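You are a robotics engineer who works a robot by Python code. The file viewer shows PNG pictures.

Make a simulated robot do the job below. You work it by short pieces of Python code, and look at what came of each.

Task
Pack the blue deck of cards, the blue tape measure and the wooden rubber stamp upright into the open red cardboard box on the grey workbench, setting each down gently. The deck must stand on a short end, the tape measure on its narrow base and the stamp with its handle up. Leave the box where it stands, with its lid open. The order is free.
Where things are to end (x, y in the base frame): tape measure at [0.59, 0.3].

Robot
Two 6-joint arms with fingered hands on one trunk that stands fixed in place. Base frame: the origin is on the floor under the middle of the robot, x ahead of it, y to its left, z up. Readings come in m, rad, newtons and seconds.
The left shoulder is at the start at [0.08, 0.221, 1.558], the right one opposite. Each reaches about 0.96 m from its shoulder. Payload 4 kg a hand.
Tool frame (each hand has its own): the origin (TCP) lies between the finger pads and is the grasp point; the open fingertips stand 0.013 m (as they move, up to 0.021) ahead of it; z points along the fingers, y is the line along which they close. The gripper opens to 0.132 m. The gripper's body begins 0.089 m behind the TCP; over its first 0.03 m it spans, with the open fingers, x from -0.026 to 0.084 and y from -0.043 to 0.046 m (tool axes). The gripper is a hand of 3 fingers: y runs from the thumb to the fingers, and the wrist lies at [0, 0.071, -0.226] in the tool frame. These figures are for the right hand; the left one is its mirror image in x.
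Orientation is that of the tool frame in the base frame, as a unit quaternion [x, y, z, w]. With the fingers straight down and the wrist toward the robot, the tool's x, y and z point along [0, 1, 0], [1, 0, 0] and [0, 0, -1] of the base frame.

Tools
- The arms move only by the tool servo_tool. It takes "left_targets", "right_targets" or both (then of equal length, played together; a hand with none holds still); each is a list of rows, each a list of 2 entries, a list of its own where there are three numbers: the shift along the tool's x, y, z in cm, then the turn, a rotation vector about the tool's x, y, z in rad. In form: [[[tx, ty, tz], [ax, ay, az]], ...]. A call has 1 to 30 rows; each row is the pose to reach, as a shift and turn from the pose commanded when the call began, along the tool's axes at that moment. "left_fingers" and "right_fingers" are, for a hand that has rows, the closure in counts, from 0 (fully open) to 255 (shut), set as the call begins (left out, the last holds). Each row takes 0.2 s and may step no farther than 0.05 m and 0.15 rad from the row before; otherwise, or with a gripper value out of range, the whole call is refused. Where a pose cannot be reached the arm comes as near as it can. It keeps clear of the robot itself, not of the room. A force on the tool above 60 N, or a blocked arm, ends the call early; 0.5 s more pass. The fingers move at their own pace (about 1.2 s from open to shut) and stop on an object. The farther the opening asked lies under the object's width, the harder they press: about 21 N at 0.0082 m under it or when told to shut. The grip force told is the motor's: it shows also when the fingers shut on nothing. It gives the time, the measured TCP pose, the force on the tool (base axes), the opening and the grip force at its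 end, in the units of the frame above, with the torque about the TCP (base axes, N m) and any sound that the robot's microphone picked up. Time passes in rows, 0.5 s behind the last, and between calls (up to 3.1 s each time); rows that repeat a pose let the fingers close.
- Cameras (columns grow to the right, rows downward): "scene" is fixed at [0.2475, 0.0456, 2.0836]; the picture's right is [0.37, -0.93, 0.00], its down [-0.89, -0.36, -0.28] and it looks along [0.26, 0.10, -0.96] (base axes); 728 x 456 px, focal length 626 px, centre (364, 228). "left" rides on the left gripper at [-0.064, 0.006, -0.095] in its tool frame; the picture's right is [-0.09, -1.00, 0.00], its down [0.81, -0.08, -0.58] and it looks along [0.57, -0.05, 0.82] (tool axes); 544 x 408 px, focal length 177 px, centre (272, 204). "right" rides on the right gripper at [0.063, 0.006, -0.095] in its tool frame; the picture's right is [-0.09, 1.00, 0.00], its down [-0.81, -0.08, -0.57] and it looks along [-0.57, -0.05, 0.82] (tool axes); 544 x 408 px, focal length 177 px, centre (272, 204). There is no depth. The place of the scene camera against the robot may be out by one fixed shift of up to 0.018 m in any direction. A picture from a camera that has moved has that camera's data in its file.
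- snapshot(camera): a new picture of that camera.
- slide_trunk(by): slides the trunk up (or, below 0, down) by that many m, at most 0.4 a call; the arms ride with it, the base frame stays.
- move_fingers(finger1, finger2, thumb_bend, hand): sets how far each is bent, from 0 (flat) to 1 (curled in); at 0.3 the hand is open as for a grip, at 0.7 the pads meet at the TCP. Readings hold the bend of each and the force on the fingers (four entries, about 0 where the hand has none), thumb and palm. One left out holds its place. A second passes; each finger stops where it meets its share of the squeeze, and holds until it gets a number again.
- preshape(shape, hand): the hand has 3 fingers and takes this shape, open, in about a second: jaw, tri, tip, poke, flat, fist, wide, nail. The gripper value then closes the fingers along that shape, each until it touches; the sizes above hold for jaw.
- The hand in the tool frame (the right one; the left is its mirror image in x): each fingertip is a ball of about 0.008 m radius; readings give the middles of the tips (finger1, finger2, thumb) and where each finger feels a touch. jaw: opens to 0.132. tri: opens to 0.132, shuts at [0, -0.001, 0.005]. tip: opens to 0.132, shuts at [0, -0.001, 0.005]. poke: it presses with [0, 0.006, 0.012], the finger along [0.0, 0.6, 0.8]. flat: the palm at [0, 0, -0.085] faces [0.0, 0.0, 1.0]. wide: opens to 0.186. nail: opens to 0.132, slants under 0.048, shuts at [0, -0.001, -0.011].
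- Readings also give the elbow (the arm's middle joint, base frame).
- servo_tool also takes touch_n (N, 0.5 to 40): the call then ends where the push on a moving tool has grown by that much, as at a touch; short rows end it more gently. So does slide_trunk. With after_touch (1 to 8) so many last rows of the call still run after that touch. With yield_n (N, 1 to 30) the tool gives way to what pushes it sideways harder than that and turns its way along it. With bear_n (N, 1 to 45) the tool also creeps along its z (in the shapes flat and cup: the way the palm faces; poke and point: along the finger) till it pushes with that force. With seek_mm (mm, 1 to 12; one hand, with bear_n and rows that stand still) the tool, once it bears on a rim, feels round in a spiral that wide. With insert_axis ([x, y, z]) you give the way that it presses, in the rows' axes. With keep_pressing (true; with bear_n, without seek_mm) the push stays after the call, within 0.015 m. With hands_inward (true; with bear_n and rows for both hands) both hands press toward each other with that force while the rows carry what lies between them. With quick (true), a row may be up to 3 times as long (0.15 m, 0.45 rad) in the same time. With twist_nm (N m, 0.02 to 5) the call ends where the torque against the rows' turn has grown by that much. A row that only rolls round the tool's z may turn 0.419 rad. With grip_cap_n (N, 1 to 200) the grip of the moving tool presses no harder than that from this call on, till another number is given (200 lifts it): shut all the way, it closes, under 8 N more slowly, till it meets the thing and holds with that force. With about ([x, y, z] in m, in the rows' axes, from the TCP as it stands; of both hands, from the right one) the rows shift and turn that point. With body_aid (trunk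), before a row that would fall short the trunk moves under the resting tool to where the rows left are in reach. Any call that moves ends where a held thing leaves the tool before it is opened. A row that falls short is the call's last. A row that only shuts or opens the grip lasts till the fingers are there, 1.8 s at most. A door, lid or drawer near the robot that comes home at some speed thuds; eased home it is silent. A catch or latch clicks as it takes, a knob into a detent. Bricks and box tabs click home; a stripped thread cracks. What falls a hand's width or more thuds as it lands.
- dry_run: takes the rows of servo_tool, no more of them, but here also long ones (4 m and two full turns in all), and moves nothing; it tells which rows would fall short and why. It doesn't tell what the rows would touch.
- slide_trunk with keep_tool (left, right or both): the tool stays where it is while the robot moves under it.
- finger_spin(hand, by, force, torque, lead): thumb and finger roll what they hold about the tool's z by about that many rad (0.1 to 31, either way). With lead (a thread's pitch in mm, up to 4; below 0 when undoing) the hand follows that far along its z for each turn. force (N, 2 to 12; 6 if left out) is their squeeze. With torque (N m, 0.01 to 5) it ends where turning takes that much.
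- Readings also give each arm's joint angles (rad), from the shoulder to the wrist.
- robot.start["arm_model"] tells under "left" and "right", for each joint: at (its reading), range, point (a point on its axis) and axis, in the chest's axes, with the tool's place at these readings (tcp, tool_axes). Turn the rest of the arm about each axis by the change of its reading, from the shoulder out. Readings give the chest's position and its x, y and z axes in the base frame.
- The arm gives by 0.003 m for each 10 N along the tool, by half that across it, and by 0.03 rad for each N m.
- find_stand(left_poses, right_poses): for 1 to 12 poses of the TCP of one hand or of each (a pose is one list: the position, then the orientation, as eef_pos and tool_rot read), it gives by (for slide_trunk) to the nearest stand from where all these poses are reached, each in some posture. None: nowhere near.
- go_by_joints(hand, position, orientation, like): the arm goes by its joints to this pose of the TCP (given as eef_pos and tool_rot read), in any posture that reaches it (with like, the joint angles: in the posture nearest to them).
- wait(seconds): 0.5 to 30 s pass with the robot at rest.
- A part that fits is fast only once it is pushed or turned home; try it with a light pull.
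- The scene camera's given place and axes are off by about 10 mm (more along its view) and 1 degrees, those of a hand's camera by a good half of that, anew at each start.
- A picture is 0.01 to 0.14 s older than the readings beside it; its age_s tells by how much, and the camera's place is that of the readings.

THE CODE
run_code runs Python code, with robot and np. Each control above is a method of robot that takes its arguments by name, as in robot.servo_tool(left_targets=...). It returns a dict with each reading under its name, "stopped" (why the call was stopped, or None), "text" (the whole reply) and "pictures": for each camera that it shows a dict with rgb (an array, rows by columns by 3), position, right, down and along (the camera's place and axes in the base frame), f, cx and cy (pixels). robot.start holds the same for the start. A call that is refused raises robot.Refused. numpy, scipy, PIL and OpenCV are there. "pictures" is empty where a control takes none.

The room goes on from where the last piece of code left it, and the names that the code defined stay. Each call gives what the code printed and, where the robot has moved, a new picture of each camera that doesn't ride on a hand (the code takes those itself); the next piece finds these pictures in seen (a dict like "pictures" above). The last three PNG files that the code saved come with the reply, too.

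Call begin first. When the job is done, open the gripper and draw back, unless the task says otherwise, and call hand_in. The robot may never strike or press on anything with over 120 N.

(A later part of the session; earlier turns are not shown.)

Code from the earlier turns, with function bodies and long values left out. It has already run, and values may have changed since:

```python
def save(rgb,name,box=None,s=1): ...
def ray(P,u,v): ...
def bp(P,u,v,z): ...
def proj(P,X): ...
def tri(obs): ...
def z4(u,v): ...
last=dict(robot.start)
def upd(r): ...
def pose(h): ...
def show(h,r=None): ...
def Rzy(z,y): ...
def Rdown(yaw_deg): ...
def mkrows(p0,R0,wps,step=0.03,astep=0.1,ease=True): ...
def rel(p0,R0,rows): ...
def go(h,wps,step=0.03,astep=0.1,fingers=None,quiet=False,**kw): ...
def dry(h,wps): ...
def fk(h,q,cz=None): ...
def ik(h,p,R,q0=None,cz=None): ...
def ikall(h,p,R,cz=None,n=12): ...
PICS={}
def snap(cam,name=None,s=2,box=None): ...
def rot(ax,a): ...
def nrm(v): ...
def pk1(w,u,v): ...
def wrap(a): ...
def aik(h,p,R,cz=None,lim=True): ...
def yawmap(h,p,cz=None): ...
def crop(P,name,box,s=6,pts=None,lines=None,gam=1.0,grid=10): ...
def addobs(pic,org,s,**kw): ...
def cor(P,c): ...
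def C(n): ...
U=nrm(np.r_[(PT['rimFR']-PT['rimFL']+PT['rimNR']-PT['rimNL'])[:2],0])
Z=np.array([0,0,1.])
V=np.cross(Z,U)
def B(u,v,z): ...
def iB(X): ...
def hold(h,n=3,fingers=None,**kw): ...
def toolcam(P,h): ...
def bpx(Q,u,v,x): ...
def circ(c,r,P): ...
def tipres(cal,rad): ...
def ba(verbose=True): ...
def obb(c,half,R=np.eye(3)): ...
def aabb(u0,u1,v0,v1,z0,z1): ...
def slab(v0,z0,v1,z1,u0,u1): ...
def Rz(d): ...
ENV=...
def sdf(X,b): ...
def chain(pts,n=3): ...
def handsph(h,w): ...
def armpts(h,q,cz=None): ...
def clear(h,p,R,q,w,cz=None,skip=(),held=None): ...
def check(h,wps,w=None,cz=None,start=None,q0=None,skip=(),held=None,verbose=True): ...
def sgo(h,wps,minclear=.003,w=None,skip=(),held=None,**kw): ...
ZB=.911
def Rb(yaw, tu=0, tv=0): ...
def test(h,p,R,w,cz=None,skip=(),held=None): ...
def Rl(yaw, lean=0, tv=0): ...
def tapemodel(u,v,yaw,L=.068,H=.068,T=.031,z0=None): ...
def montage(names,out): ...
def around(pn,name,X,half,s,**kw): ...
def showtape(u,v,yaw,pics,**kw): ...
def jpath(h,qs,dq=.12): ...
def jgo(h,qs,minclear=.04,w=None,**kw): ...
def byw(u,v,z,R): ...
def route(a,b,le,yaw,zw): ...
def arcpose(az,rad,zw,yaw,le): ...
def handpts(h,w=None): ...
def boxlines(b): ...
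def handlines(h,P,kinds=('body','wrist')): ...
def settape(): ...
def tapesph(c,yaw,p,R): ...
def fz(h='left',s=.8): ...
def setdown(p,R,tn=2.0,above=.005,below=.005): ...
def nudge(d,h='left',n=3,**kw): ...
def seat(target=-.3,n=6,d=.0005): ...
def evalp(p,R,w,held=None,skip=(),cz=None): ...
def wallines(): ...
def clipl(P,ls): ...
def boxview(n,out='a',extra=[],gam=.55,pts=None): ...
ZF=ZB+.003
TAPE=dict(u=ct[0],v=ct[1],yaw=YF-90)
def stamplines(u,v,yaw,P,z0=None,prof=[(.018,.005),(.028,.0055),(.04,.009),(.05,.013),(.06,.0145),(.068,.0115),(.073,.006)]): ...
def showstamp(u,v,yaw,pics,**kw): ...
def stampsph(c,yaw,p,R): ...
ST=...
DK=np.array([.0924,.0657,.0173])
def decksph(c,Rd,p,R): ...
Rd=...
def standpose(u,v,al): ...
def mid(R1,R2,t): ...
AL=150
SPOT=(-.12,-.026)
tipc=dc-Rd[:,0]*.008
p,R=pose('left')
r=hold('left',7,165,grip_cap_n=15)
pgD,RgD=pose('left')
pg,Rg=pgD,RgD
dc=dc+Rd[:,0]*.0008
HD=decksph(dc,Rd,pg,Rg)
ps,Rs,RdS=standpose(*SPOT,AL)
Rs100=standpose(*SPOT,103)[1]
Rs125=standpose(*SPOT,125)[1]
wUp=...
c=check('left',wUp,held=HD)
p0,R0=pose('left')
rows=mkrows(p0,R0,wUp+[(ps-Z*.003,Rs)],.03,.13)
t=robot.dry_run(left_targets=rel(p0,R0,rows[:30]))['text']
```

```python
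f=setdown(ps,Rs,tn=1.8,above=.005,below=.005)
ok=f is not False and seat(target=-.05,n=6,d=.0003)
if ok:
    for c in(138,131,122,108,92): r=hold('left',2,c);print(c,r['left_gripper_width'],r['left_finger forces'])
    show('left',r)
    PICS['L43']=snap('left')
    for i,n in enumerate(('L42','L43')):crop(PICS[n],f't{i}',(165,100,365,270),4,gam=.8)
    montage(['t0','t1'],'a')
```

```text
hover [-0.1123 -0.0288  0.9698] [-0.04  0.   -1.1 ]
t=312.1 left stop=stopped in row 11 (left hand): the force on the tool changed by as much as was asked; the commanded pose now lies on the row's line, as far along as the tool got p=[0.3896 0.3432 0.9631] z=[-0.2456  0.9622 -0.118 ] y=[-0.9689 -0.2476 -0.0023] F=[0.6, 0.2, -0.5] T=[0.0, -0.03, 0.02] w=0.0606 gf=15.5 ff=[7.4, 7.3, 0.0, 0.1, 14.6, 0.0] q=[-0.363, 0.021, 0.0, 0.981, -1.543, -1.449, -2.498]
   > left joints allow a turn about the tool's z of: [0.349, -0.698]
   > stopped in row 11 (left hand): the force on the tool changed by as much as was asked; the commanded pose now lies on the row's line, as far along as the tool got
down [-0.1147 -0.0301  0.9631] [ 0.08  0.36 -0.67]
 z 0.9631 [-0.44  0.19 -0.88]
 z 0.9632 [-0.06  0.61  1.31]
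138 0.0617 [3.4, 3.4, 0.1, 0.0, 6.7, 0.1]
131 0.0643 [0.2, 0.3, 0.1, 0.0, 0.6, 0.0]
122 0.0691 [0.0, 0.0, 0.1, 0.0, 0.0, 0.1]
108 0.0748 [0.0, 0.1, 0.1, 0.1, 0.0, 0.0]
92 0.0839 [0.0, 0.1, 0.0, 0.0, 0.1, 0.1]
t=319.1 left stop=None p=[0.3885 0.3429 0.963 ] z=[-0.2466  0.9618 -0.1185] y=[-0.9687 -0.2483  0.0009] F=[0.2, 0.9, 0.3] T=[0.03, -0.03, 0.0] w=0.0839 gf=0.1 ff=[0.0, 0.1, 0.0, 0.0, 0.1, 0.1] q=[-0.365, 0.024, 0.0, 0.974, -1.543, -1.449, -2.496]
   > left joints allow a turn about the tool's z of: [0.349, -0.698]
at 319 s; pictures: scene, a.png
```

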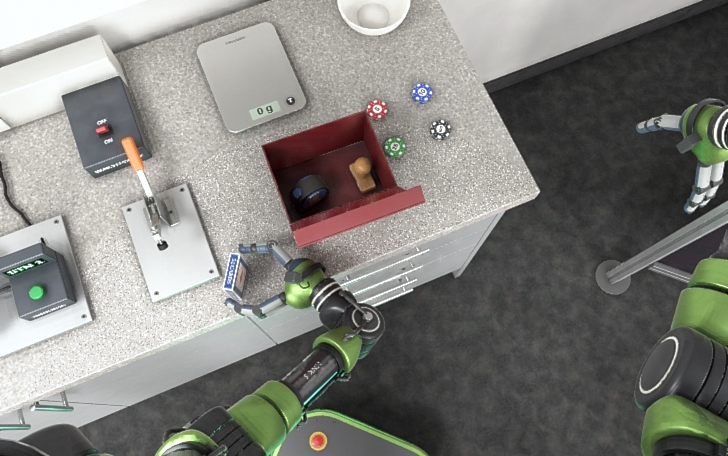

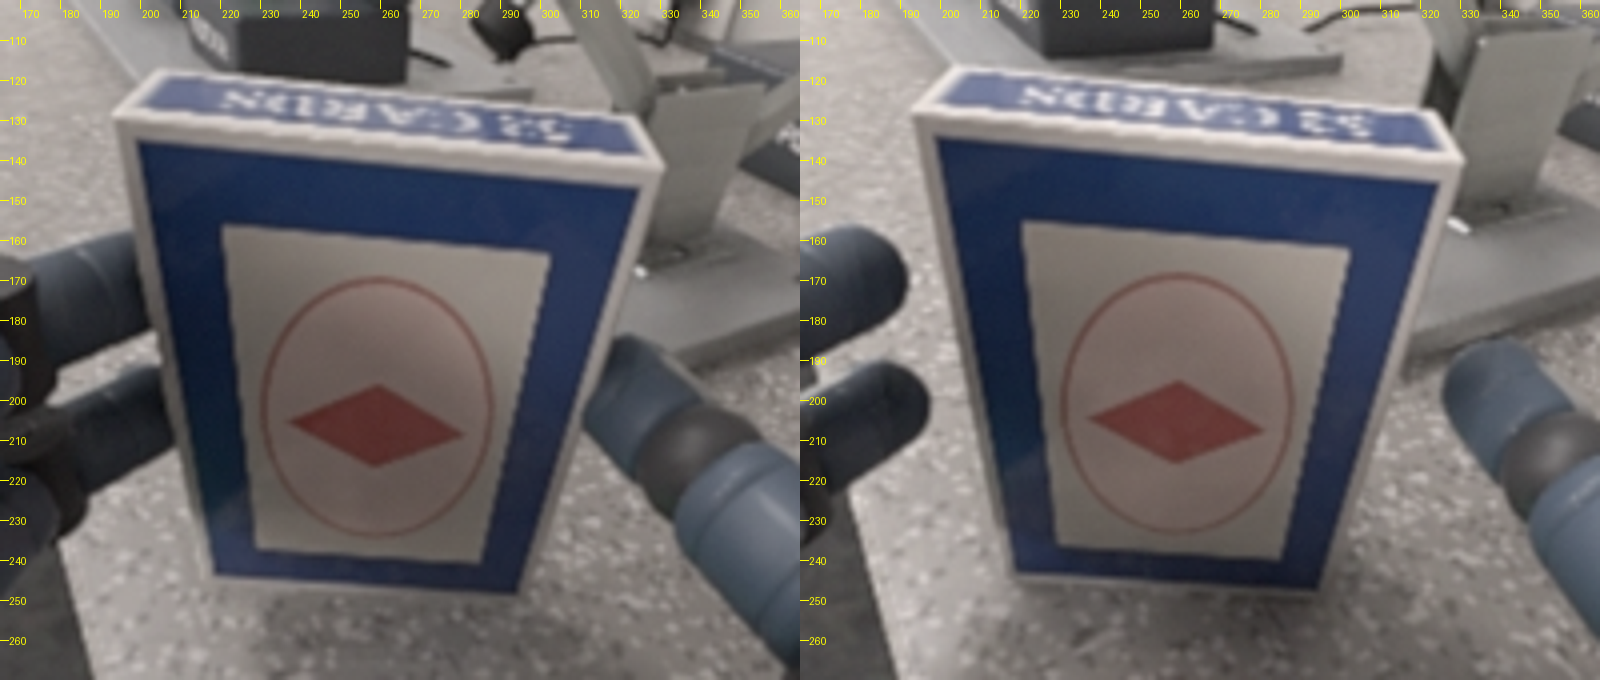

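```python
p,R=pose('left');dcs=p+R@(RgD.T@(dc-pgD));print(iB(dcs));dcs[2]=ZB+DK[0]/2
ENV['deck']=(dcs,RdS,DK/2)
wBack=[(p-R[:,2]*.03,R),(p-R[:,2]*.05-V*.03,R),(p-R[:,2]*.05-V*.07+Z*.02,R),(B(-.105,-.11,1.03),mid(Rg,Rs,.8)),(B(-.15,-.03,1.075),mid(Rg,Rs125,.5)),(B(-.155,.05,1.11),Rb(282))]
c=check('left',wBack)
p0,R0=pose('left');rows=mkrows(p0,R0,wBack,.035,.14);t=robot.dry_run(left_targets=rel(p0,R0,rows[:30]))['text'];print(len(rows),t)
if c['ok'] and c['clear']>.006 and 'every row' in t:
    go('left',wBack[:3],step=.008);PICS['L44']=snap('left')
    go('left',wBack[3:],step=.015,astep=.08);PICS['L45']=snap('left')
    around('L44','t0',dcs,70,5,lines=boxlines(ENV['deck']),gam=.8);around('L45','t1',dcs,50,7,lines=boxlines(ENV['deck']),gam=.8);montage(['t0','t1'],'a')
```

```text
[-0.1209 -0.0274  0.9553]
  [-0.089 -0.046  0.967] mg 0.50 jump 0.02 q [-0.43  0.08  0.92 -1.5  -1.51 -2.49] | deck:9(fing) wN:17(fing) wL:17(fing) lid:28(body)
  [-0.072 -0.086  0.969] mg 0.39 jump 0.03 q [-0.56  0.08  0.92 -1.43 -1.61 -2.49] | wN:21(fing) wL:22(fing) deck:24(fing) bench:37(fing)
  [-0.072 -0.126  0.989] mg 0.28 jump 0.03 q [-0.68  0.02  1.07 -1.38 -1.73 -2.56] | wN:50(fing) wL:52(fing) bench:53(body) deck:54(fing)
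  [-0.105 -0.11   1.03 ] mg 0.28 jump 0.09 q [-0.54 -0.17  1.58 -1.3  -1.69 -2.58] | deck:38(fing) lid:39(body) flap:40(body) bench:76(fing)
  [-0.15  -0.03   1.075] mg 0.35 jump 0.06 q [-0.1  -0.38  2.09 -1.04 -1.19 -2.63] | lid:11(wrist) flap:11(wrist) deck:36(fing) wN:76(fing)
  [-0.155  0.05   1.11 ] mg 0.27 jump 0.05 q [ 0.47 -0.06  2.13 -0.32 -1.44 -2.69] | flap:29(wrist) lid:29(wrist) deck:47(fing) clamp:80(fing)
19 every row is in reach
left fingertips at the last pose, as now bent (base frame): [[0.382, 0.393, 1.106], [0.401, 0.38, 1.106], [0.448, 0.47, 1.107]]
t=322.8 left stop=None p=[0.3495 0.2462 0.9894] z=[-0.2456  0.9622 -0.118 ] y=[-0.9689 -0.2476 -0.0023] F=[0.7, -0.1, -0.5] T=[0.02, 0.04, 0.01] w=0.0839 gf=0.1 ff=[0.1, 0.0, 0.0, 0.0, 0.1, 0.0] q=[-0.686, 0.01, 0.0, 1.084, -1.382, -1.735, -2.559]
   > left joints allow a turn about the tool's z of: [0.349, -0.524]
t=327.9 left stop=None p=[0.4214 0.4291 1.1095] z=[-0.0007  0.0044 -1.    ] y=[-0.5567 -0.8307 -0.0032] F=[-0.2, 0.2, 0.1] T=[0.04, -0.01, 0.0] w=0.0839 gf=0.0 ff=[0.0, 0.1, 0.0, 0.0, 0.0, 0.0] q=[0.463, -0.061, 0.0, 2.133, -0.328, -1.443, -2.688]
   > left joints allow a turn about the tool's z of: [0.175, -1.047]
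at 328 s; pictures: scene, a.png
```

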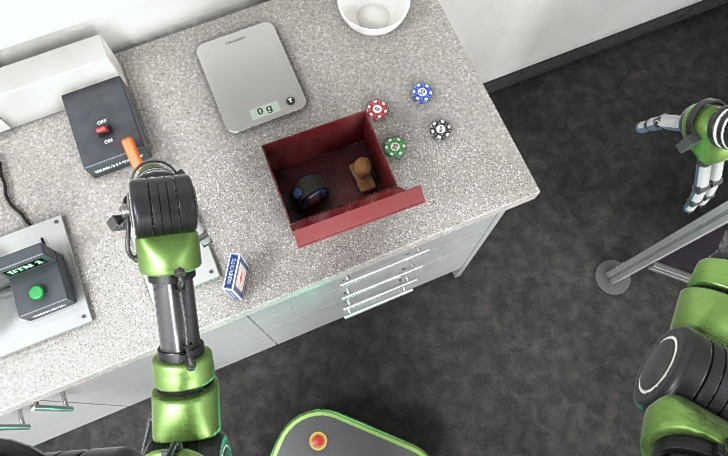

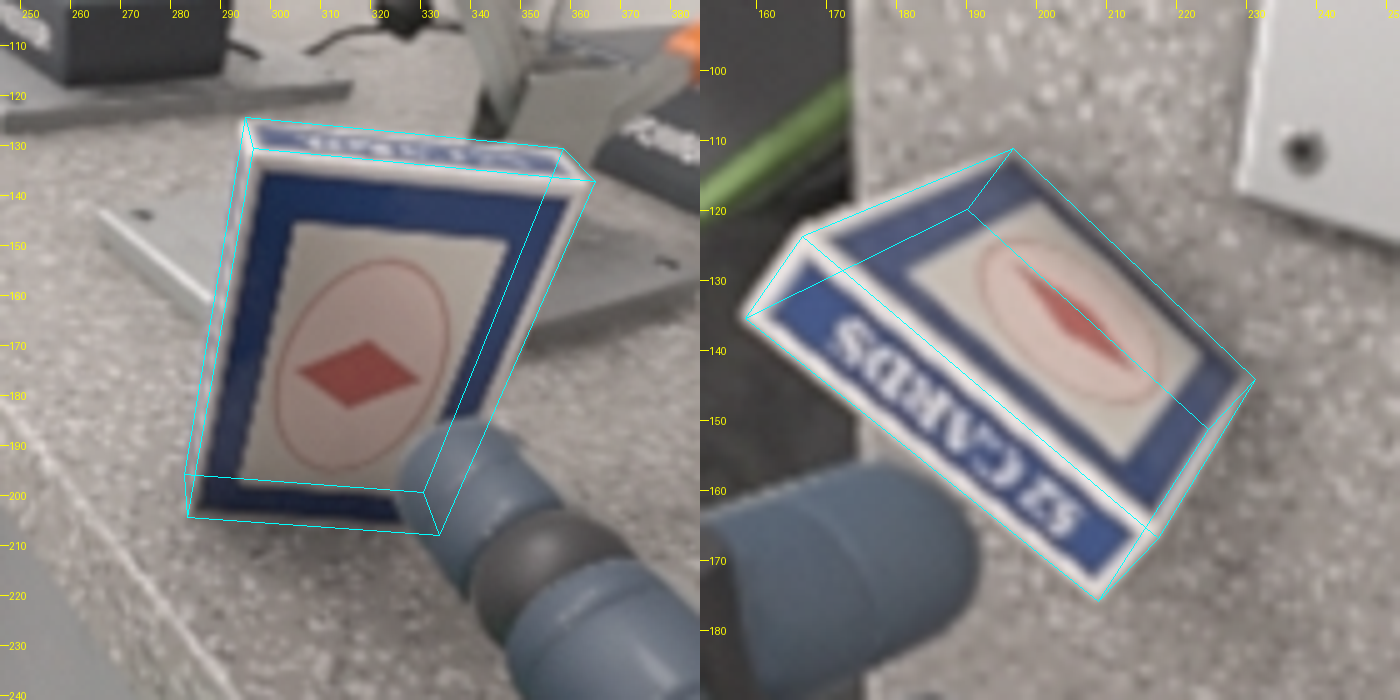

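```python
qe=[s for s,m in aik('left',B(-.15,.05,1.11),Rb(195)) if s[5]<0][0];print(qe)
jgo('left',[[.72,.15,2.1,-.1,-1.65,-2.2],[.72,.1,2.1,.2,-1.7,.3],qe],w=.084)
Rg=Rl(AL,-3);tipc=np.r_[dcs[:2],ZB+.077];pg=tipc-Rg[:,2]*.0046-Rg[:,1]*.001
w=[(B(-.125,-.015,1.055),Rl(165,4)),(pg+Z*.035,Rl(AL,3))]
check('left',w+[(pg,Rg)],w=.045);dry('left',w+[(pg,Rg)])
sgo('left',w,w=.084,minclear=.01,step=.015,astep=.08,fingers=168)
go('left',w[-1:]);PICS['L46']=snap('left')
around('L46','a',tipc,70,7,lines=boxlines(ENV['deck']),gam=.8)
```

```text
[ 0.7113  0.0304  0.      2.0272  0.6704 -1.7515  2.1211]
jpath 42 True 0.07966491845320506 [ 0.7109  0.0306  0.      2.0271  0.6703 -1.7514  2.1214]
t=338.6 left stop=None p=[0.4208 0.4261 1.1095] z=[ 0.0045  0.0002 -1.    ] y=[-0.8556  0.5177 -0.0037] F=[0.7, 0.2, -0.3] T=[-0.01, 0.01, -0.03] w=0.0839 gf=0.1 ff=[0.1, 0.1, 0.0, 0.0, 0.1, 0.0] q=[0.716, 0.024, 0.0, 2.037, 0.675, -1.752, 2.114]
   > left joints allow a turn about the tool's z of: [0.349, -0.873]
  [-0.125 -0.015  1.055] mg 0.16 jump 0.05 q [ 0.64 -0.12  2.02  0.74 -1.85  1.64] | deck:40(fing) lid:64(fing) clamp:67(fing) wN:84(fing)
  [-0.12  -0.028  1.028] mg 0.05 jump 0.04 q [ 0.61 -0.11  1.93  0.73 -1.95  1.42] | deck:20(fing) lid:64(fing) clamp:71(fing) flap:80(body)
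  [-0.12  -0.028  0.993] mg 0.06 jump 0.04 q [ 0.59 -0.06  1.77  0.69 -1.94  1.43] | deck:13(fing) lid:55(body) plate:56(fing) wL:60(body)
every row is in reach
left fingertips at the last pose, as now bent (base frame): [[0.387, 0.399, 0.987], [0.364, 0.393, 0.989], [0.4, 0.298, 0.989]]
  [-0.125 -0.015  1.055] mg 0.16 jump 0.05 q [ 0.64 -0.12  2.02  0.74 -1.85  1.64] | deck:47(fing) lid:58(fing) clamp:60(fing) wN:74(fing)
  [-0.12  -0.028  1.028] mg 0.05 jump 0.04 q [ 0.61 -0.11  1.93  0.73 -1.95  1.42] | deck:36(fing) lid:58(fing) clamp:60(fing) wN:74(fing)
t=341.3 left stop=None p=[0.388  0.3472 1.0274] z=[ 0.0439  0.0196 -0.9988] y=[-0.2483  0.9687  0.0081] F=[-1.0, -0.7, 0.6] T=[-0.03, 0.0, 0.0] w=0.0445 gf=0.1 ff=[0.0, 0.1, 0.0, 0.0, 0.0, 0.0] q=[0.602, -0.112, 0.0, 1.939, 0.721, -1.951, 1.435]
   > left joints allow a turn about the tool's z of: [0.0, -1.571]
t=341.9 left stop=None p=[0.3874 0.3482 1.0278] z=[ 0.0549  0.0127 -0.9984] y=[-0.2404  0.9707 -0.0008] F=[0.2, 0.0, 0.0] T=[-0.01, 0.0, 0.0] w=0.0445 gf=0.1 ff=[0.1, 0.1, 0.0, 0.0, 0.0, 0.0] q=[0.613, -0.112, 0.0, 1.937, 0.728, -1.958, 1.419]
   > left joints allow a turn about the tool's z of: [0.0, -1.571]
at 342 s; pictures: scene, a.png
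```

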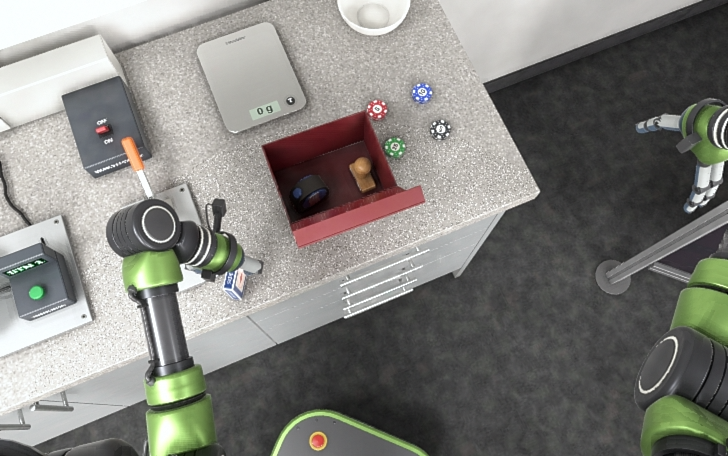

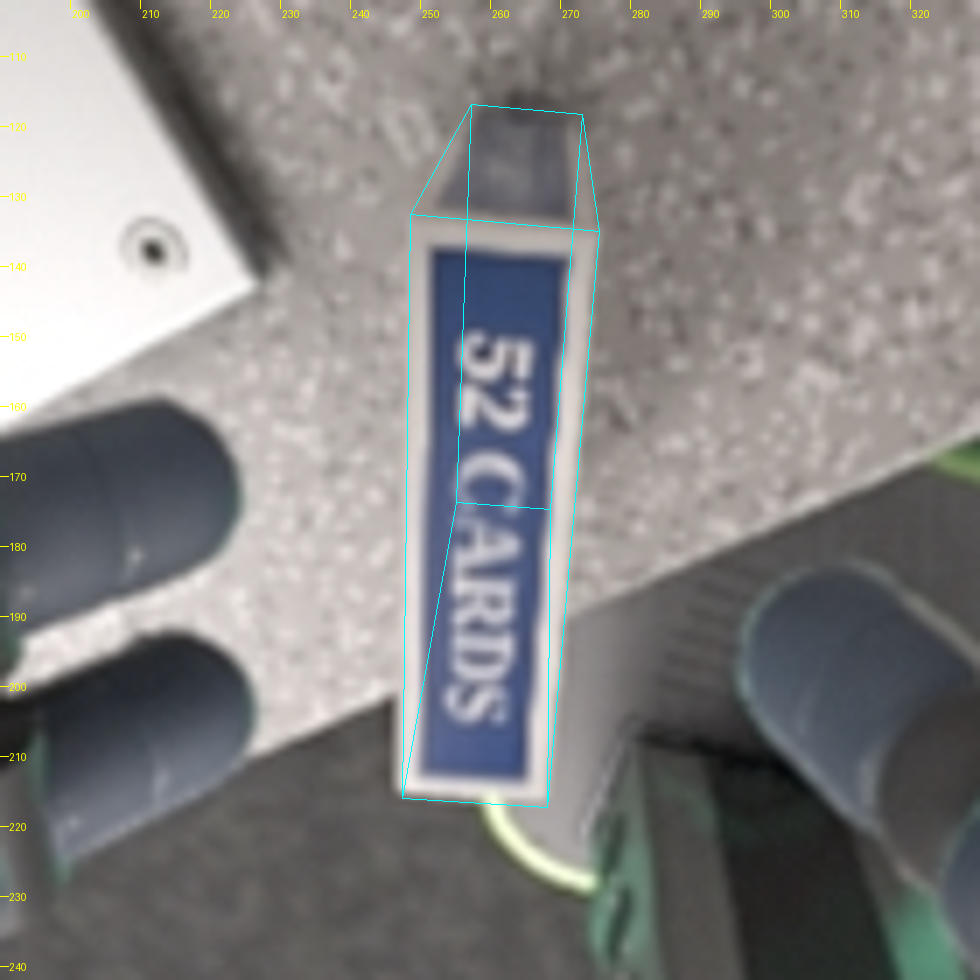

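```python
pg=pg+Rg[:,1]*.0004
go('left',[(pg,Rg)],step=.005,astep=.03,touch_n=3)
go('left',[(pg,Rg)],fingers=195);hold('left',2)
p,R=pose('left');e=R.T@(pg-p);print('err',e)
if abs(e[1])>.0008: nudge(R[:,1]*e[1]);print(pose('left')[1].T@(pg-pose('left')[0]))
PICS['L47']=snap('left')
r=hold('left',2,212);print(r['left_gripper_width'],r['left_finger forces'])
r=hold('left',7,255,grip_cap_n=6);print(r['left_gripper_width'],r['left_finger forces'])
r=hold('left',4,255,grip_cap_n=11);show('left',r);print(r['left_fingertips'])
PICS['L48']=snap('left');pgE,RgE=pose('left')
if .011<last['left_gripper_width']<.021:
    go('left',[(pgE+Z*.012,RgE)],step=.004);print(fz())
PICS['L49']=snap('left')
for i,n in enumerate(('L47','L48','L49')):crop(PICS[n],f't{i}',(210,110,310,270),6,gam=.8)
montage(['t0','t1','t2'],'a')
```

```text
t=344.1 left stop=None p=[0.388  0.3506 0.9942] z=[-0.0481 -0.0181 -0.9987] y=[-0.2463  0.9692 -0.0057] F=[-0.1, 0.3, -0.5] T=[0.02, 0.02, 0.0] w=0.0445 gf=0.2 ff=[0.0, 0.1, 0.0, 0.2, 0.0, 0.1] q=[0.597, -0.059, 0.0, 1.784, 0.696, -1.95, 1.433]
   > left joints allow a turn about the tool's z of: [0.0, -1.571]
t=344.9 left stop=None p=[0.3875 0.35   0.991 ] z=[-0.0513 -0.0085 -0.9986] y=[-0.248   0.9688  0.0045] F=[-0.6, 0.1, -0.4] T=[0.0, 0.01, 0.01] w=0.0327 gf=0.1 ff=[0.0, 0.0, 0.0, 0.1, 0.1, 0.0] q=[0.586, -0.061, 0.0, 1.782, 0.688, -1.941, 1.436]
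   > left joints allow a turn about the tool's z of: [0.0, -1.571]
err [ 0.0002 -0.0011 -0.0016]
[-0.0003  0.0027 -0.0003]
0.0223 [0.1, 0.1, 0.0, 0.0, 0.0, 0.1]
0.0154 [2.9, 2.9, 0.0, 0.0, 5.6, 0.0]
t=350.2 left stop=None p=[0.3882 0.3462 0.992 ] z=[-0.0513 -0.0085 -0.9986] y=[-0.248   0.9688  0.0045] F=[-0.6, 0.6, -0.2] T=[0.01, 0.01, -0.02] w=0.0143 gf=11.6 ff=[4.7, 4.5, 0.1, 0.0, 9.2, 0.0] q=[0.583, -0.065, 0.0, 1.782, 0.688, -1.936, 1.438]
   > left joints allow a turn about the tool's z of: [0.0, -1.571]
[[-0.0121, 0.0153, 0.0047], [0.012, 0.0144, 0.0053], [-0.0006, -0.0159, 0.0038]]
t=351.4 left stop=None p=[0.3881 0.3458 1.0043] z=[-0.0511 -0.0104 -0.9986] y=[-0.2461  0.9692  0.0025] F=[-0.6, 0.2, -0.9] T=[0.03, 0.01, -0.03] w=0.0143 gf=11.0 ff=[4.6, 4.6, 0.0, 0.0, 9.3, 0.0] q=[0.581, -0.063, 0.0, 1.819, 0.696, -1.962, 1.463]
   > left joints allow a turn about the tool's z of: [0.0, -1.571]
[ 0.08 -0.18 -0.83]
at 352 s; pictures: scene, a.png
```

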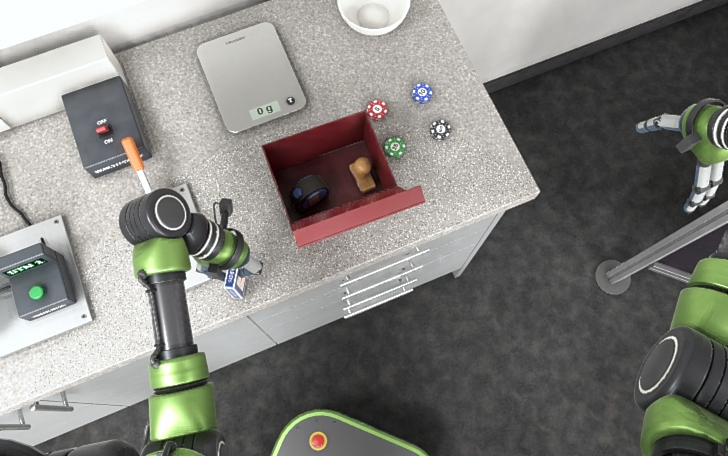

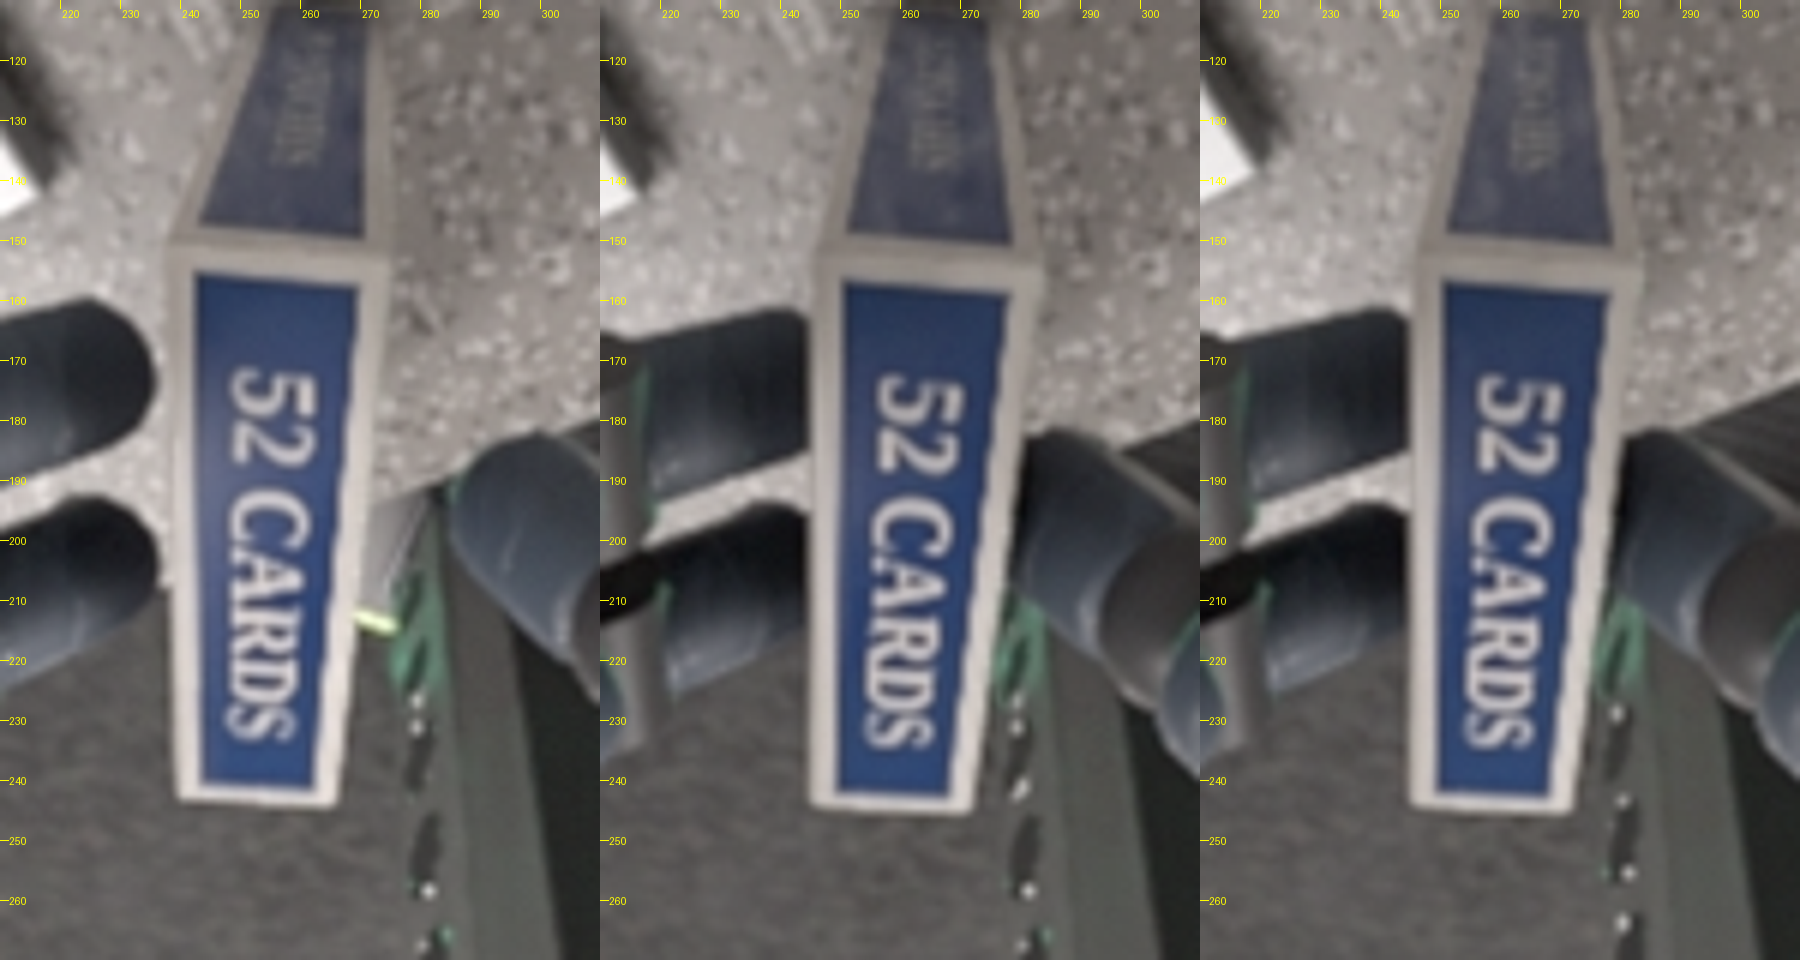

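```python
for i,n in enumerate(('L47','L49')):crop(PICS[n],f't{i}',(225,85,305,175),11,gam=.8)
montage(['t0','t1'],'a')
```

```text
at 352 s; pictures: a.png
```

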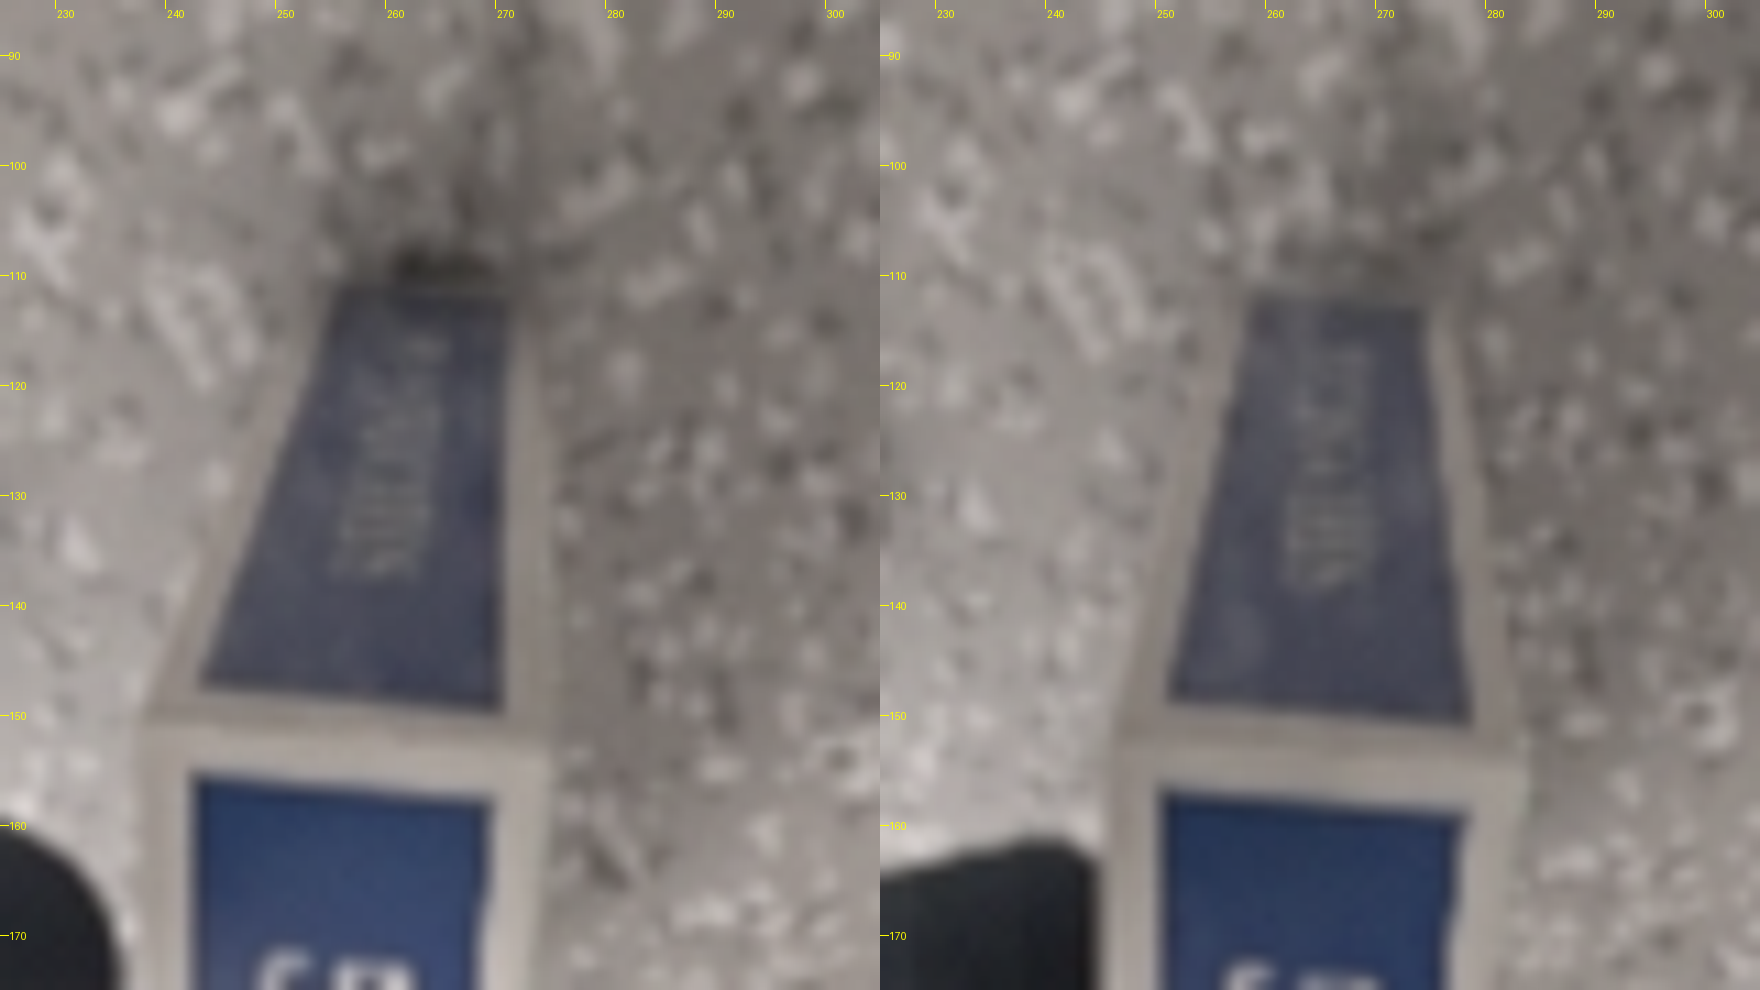

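```python
ENV.pop('deck')
upT=nrm(RgE.T@Z+np.array([0,-.013,0]))
nT=nrm(np.array([0,1.,0])-upT*upT[1]);RdT=np.column_stack([upT,np.cross(nT,upT),nT])
cT=RgE.T@(dcs-pgE);print(cT);cT[1]=0
HE=decksph(cT,RdT,np.zeros(3),np.eye(3))
def placepose(u,v,yaw):
    a=np.radians(yaw);n=np.cos(a)*U+np.sin(a)*V;Rw=np.column_stack([Z,np.cross(n,Z),n]);R=Rw@RdT.T
    return B(u,v,ZF+DK[0]/2)-R@cT,R
pf,Rf=placepose(.1235,.109,181);print(iB(pf))
wIn=[(B(-.115,-.015,1.03),Rl(162,0)),(B(-.09,.05,1.09),Rl(178,0)),(B(-.06,.10,1.15),Rf),(pf+Z*.155,Rf)]
wIn2=[(pf+Z*.09,Rf),(pf+Z*.012,Rf)]
c=check('left',wIn+wIn2,held=HE);dry('left',wIn+wIn2+[(pf-Z*.004,Rf)])
assert c['ok'] and c['clear']>.005
go('left',wIn,step=.012,astep=.06);go('left',wIn[-1:])
PICS['L50']=snap('left')
dk=(B(.1235,.109,ZF+DK[0]/2),Rf@RdT,DK/2)
boxview('L50',extra=stamplines(ST['u'],ST['v'],92,C('L50'),z0=ZF)+tapemodel(TAPE['u'],TAPE['v'],TAPE['yaw'],.069,.067,.03,ZF)+boxlines(dk))
for i,n in enumerate(('L49','L50')):crop(PICS[n],f't{i}',(225,85,305,255),5,gam=.8)
montage(['t0','t1'],'b')
```

```text
[-0.0016  0.0033  0.0348]
[0.1232 0.1092 0.995 ]
  [-0.115 -0.015  1.03 ] mg 0.06 jump 0.03 q [ 0.6  -0.08  1.91  0.73 -1.86  1.63] | bench:16(held) plate:36(held) lid:61(body) wL:72(body)
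  [-0.09  0.05  1.09] mg 0.15 jump 0.04 q [ 0.57  0.08  1.9   0.71 -1.78  1.97] | bench:42(held) plate:47(held) lid:57(fing) wL:71(fing)
  [-0.06  0.1   1.15] mg 0.16 jump 0.02 q [ 0.53  0.3   1.8   0.73 -1.85  2.14] | wL:63(held) wF:71(held) lid:82(held) wN:82(held)
  [0.123 0.109 1.15 ] mg 0.17 jump 0.02 q [ 0.2   0.5   1.49  0.6  -1.58  2.31] | wL:30(held) wF:37(held) wN:75(held) wR:75(held)
  [0.123 0.109 1.085] mg 0.45 jump 0.02 q [ 0.2   0.46  1.36  0.61 -1.44  2.21] | wF:15(held) knob:32(held) tape2:43(held) tape:45(held)
  [0.123 0.109 1.007] mg 0.59 jump 0.03 q [ 0.2   0.45  1.14  0.64 -1.26  2.08] | bench:14(held) wF:15(held) knob:19(fing) stamp:21(held)
every row is in reach
left fingertips at the last pose, as now bent (base frame): [[0.652, 0.288, 0.984], [0.635, 0.271, 0.985], [0.665, 0.257, 0.986]]
t=360.2 left stop=None p=[0.6539 0.2682 1.1496] z=[-0.0335 -0.0443 -0.9985] y=[-0.7094  0.7047 -0.0074] F=[0.4, -0.7, -1.5] T=[-0.03, -0.01, -0.04] w=0.0143 gf=11.3 ff=[4.6, 4.5, 0.1, 0.0, 9.2, 0.0] q=[0.202, 0.49, 0.0, 1.51, 0.599, -1.59, 2.316]
   > left joints allow a turn about the tool's z of: [0.873, -0.698]
t=360.9 left stop=None p=[0.6568 0.27   1.1502] z=[-0.028  -0.042  -0.9987] y=[-0.7094  0.7047 -0.0097] F=[0.0, -0.2, -1.2] T=[-0.01, 0.0, -0.01] w=0.0143 gf=11.6 ff=[4.6, 4.6, 0.0, 0.1, 9.3, 0.0] q=[0.202, 0.494, 0.0, 1.504, 0.597, -1.583, 2.311]
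   > left joints allow a turn about the tool's z of: [0.873, -0.698]
at 361 s; pictures: scene, a.png, b.png
```

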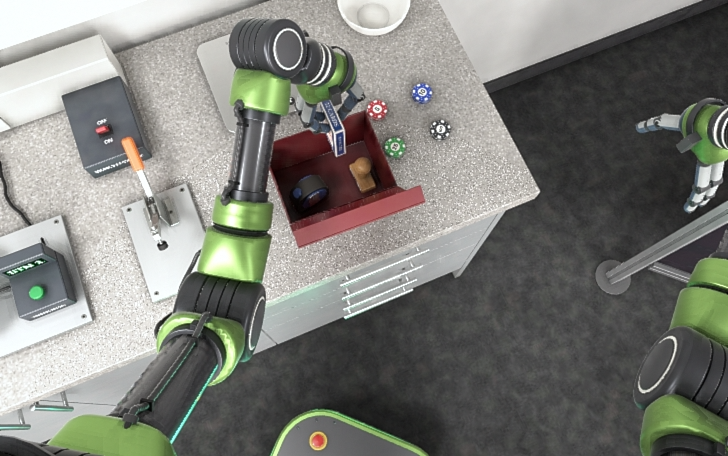

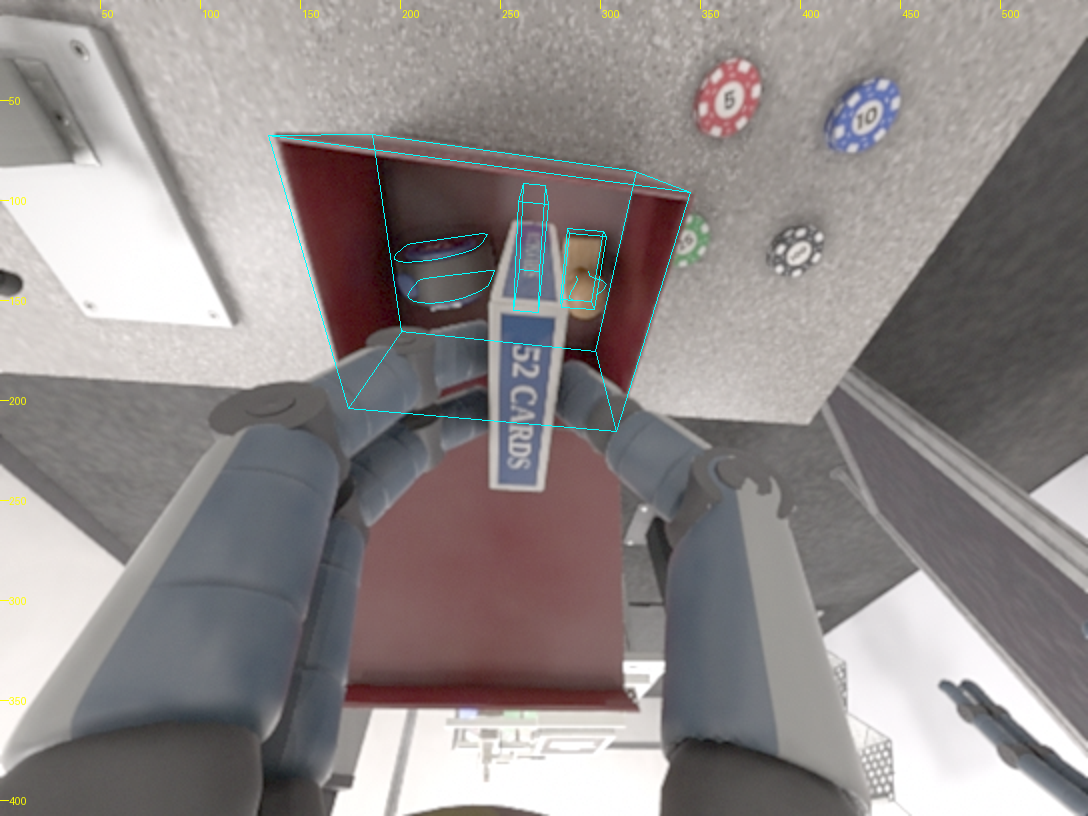

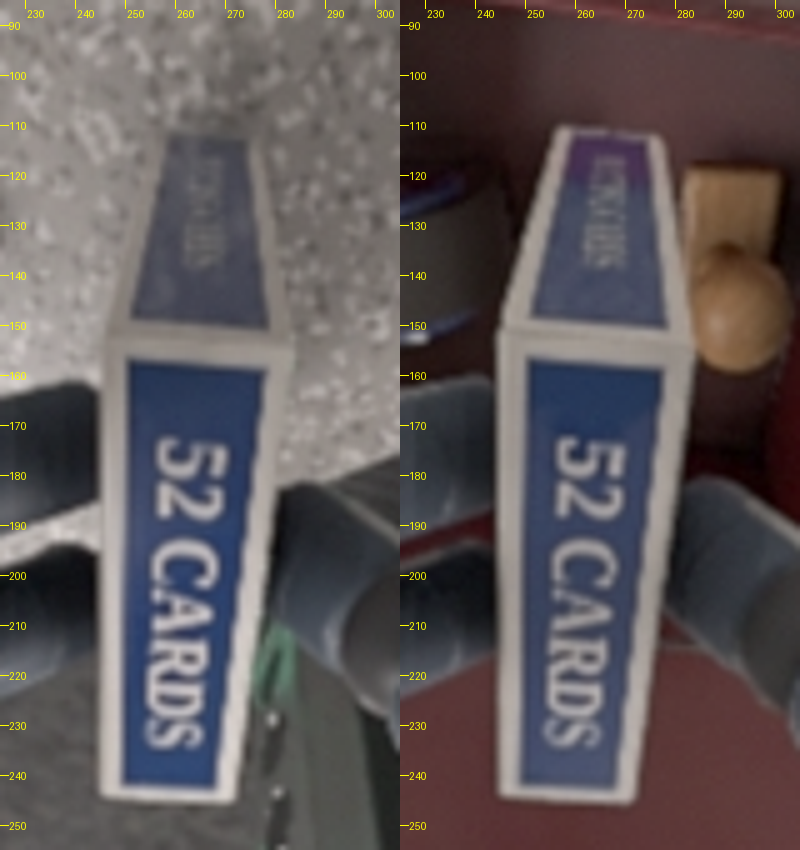

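```python
go('left',wIn2,step=.005,touch_n=3)
if not last['stopped']:go('left',wIn2[-1:])
PICS['L51']=snap('left');print(fz(),iB(pose('left')[0]),iB(pf))
boxview('L51')
```

```text
t=367.4 left stop=None p=[0.6538 0.2698 1.0073] z=[-0.028  -0.042  -0.9987] y=[-0.7094  0.7047 -0.0097] F=[-0.5, -0.3, -1.6] T=[0.01, -0.01, 0.0] w=0.0144 gf=10.9 ff=[4.8, 4.8, 0.1, 0.0, 9.6, 0.0] q=[0.202, 0.438, 0.0, 1.173, 0.63, -1.264, 2.086]
   > left joints allow a turn about the tool's z of: [1.222, -0.698]
t=368.2 left stop=None p=[0.6569 0.2701 1.0066] z=[-0.038  -0.044  -0.9983] y=[-0.7094  0.7048 -0.004 ] F=[0.7, 0.0, -1.3] T=[-0.01, 0.08, -0.02] w=0.0146 gf=10.9 ff=[5.3, 5.1, 0.0, 0.1, 10.3, 0.0] q=[0.202, 0.45, 0.0, 1.152, 0.632, -1.265, 2.087]
   > left joints allow a turn about the tool's z of: [1.222, -0.698]
[ 0.13 -0.11 -0.92] [0.1241 0.111  1.0066] [0.1232 0.1092 0.995 ]
at 369 s; pictures: scene, a.png
```

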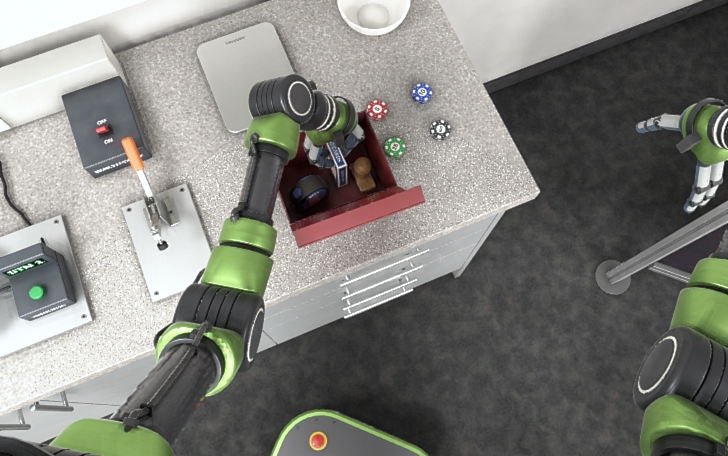

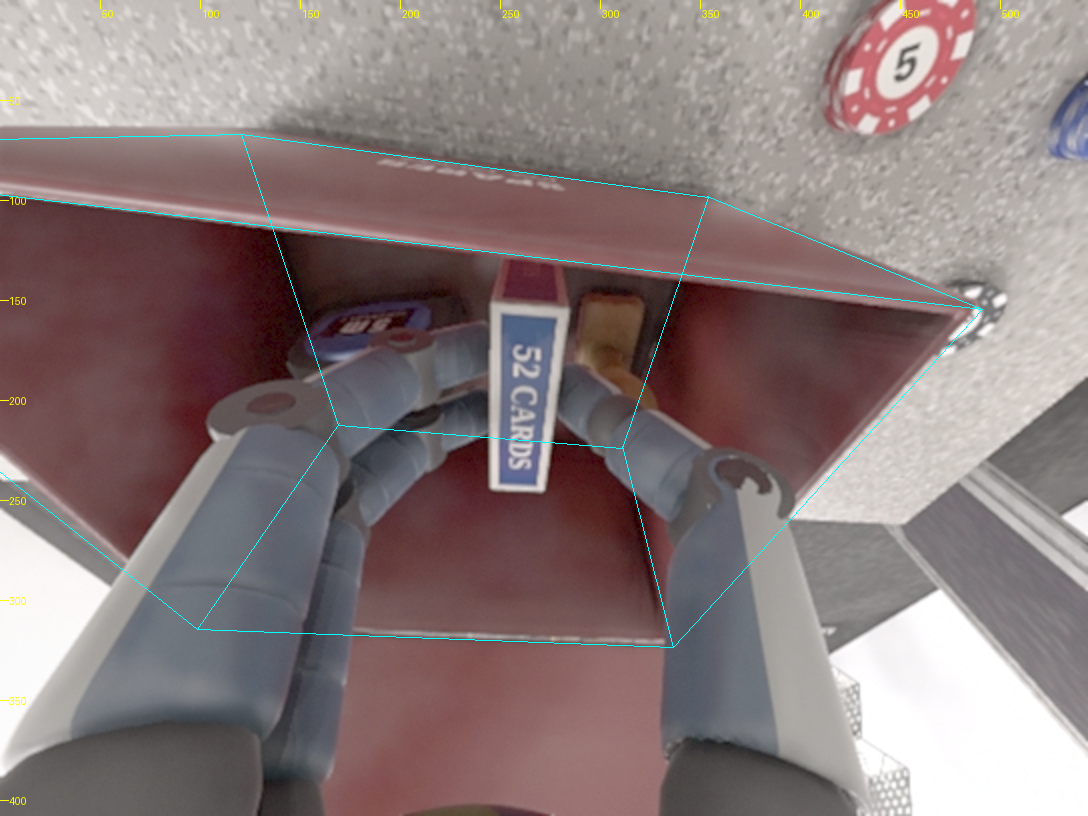

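```python
def line(d,n,h='left',**kw):
    p,R=pose(h);r=upd(robot.servo_tool(**{h+'_targets':[[list(map(float,R.T@np.array(d)*100*i/n)),[0,0,0]] for i in range(1,n+1)]},**kw));show(h,r);return r
print(Rf[:,2])
r=line([0,0,-.017],20,touch_n=1.8)
ok=bool(r['stopped']) and pose('left')[0][2]<pf[2]+.003 and seat(target=-.1,n=6,d=.0003)
if ok:
    for c in(228,221,212,200,190): r=hold('left',2,c);print(c,r['left_gripper_width'],r['left_finger forces'])
    show('left',r)
PICS['L52']=snap('left')
for i,n in enumerate(('L51','L52')):crop(PICS[n],f't{i}',(190,110,340,260),5,gam=.6)
montage(['t0','t1'],'a')
```

```text
[-0.0306 -0.0427 -0.9986]
t=372.8 left stop=stopped in row 17 (left hand): the force on the tool changed by as much as was asked; the commanded pose now lies on the row's line, as far along as the tool got p=[0.6564 0.2697 0.9952] z=[-0.038  -0.044  -0.9983] y=[-0.7094  0.7048 -0.004 ] F=[-0.5, -0.2, 0.7] T=[-0.04, 0.01, 0.0] w=0.0147 gf=11.2 ff=[5.6, 5.5, 0.0, 0.0, 10.9, 0.0] q=[0.201, 0.454, 0.0, 1.112, 0.639, -1.236, 2.065]
   > left joints allow a turn about the tool's z of: [1.047, -0.698]
   > stopped in row 17 (left hand): the force on the tool changed by as much as was asked; the commanded pose now lies on the row's line, as far along as the tool got
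 z 0.9952 [-0.29 -0.11  0.11]
228 0.0141 [1.3, 1.3, 0.1, 0.0, 2.4, 0.0]
221 0.0186 [0.4, 0.4, 0.1, 0.0, 0.7, 0.0]
212 0.024 [0.0, 0.0, 0.0, 0.0, 0.0, 0.1]
200 0.0276 [0.1, 0.0, 0.1, 0.0, 0.0, 0.0]
190 0.0334 [0.1, 0.0, 0.0, 0.1, 0.0, 0.1]
t=377.0 left stop=None p=[0.6557 0.2701 0.993 ] z=[-0.038  -0.044  -0.9983] y=[-0.7094  0.7048 -0.004 ] F=[-0.5, 0.7, 0.4] T=[0.02, 0.0, 0.04] w=0.0334 gf=0.1 ff=[0.1, 0.0, 0.0, 0.1, 0.0, 0.1] q=[0.202, 0.454, 0.0, 1.112, 0.639, -1.236, 2.065]
   > left joints allow a turn about the tool's z of: [1.047, -0.698]
at 377 s; pictures: scene, a.png
```

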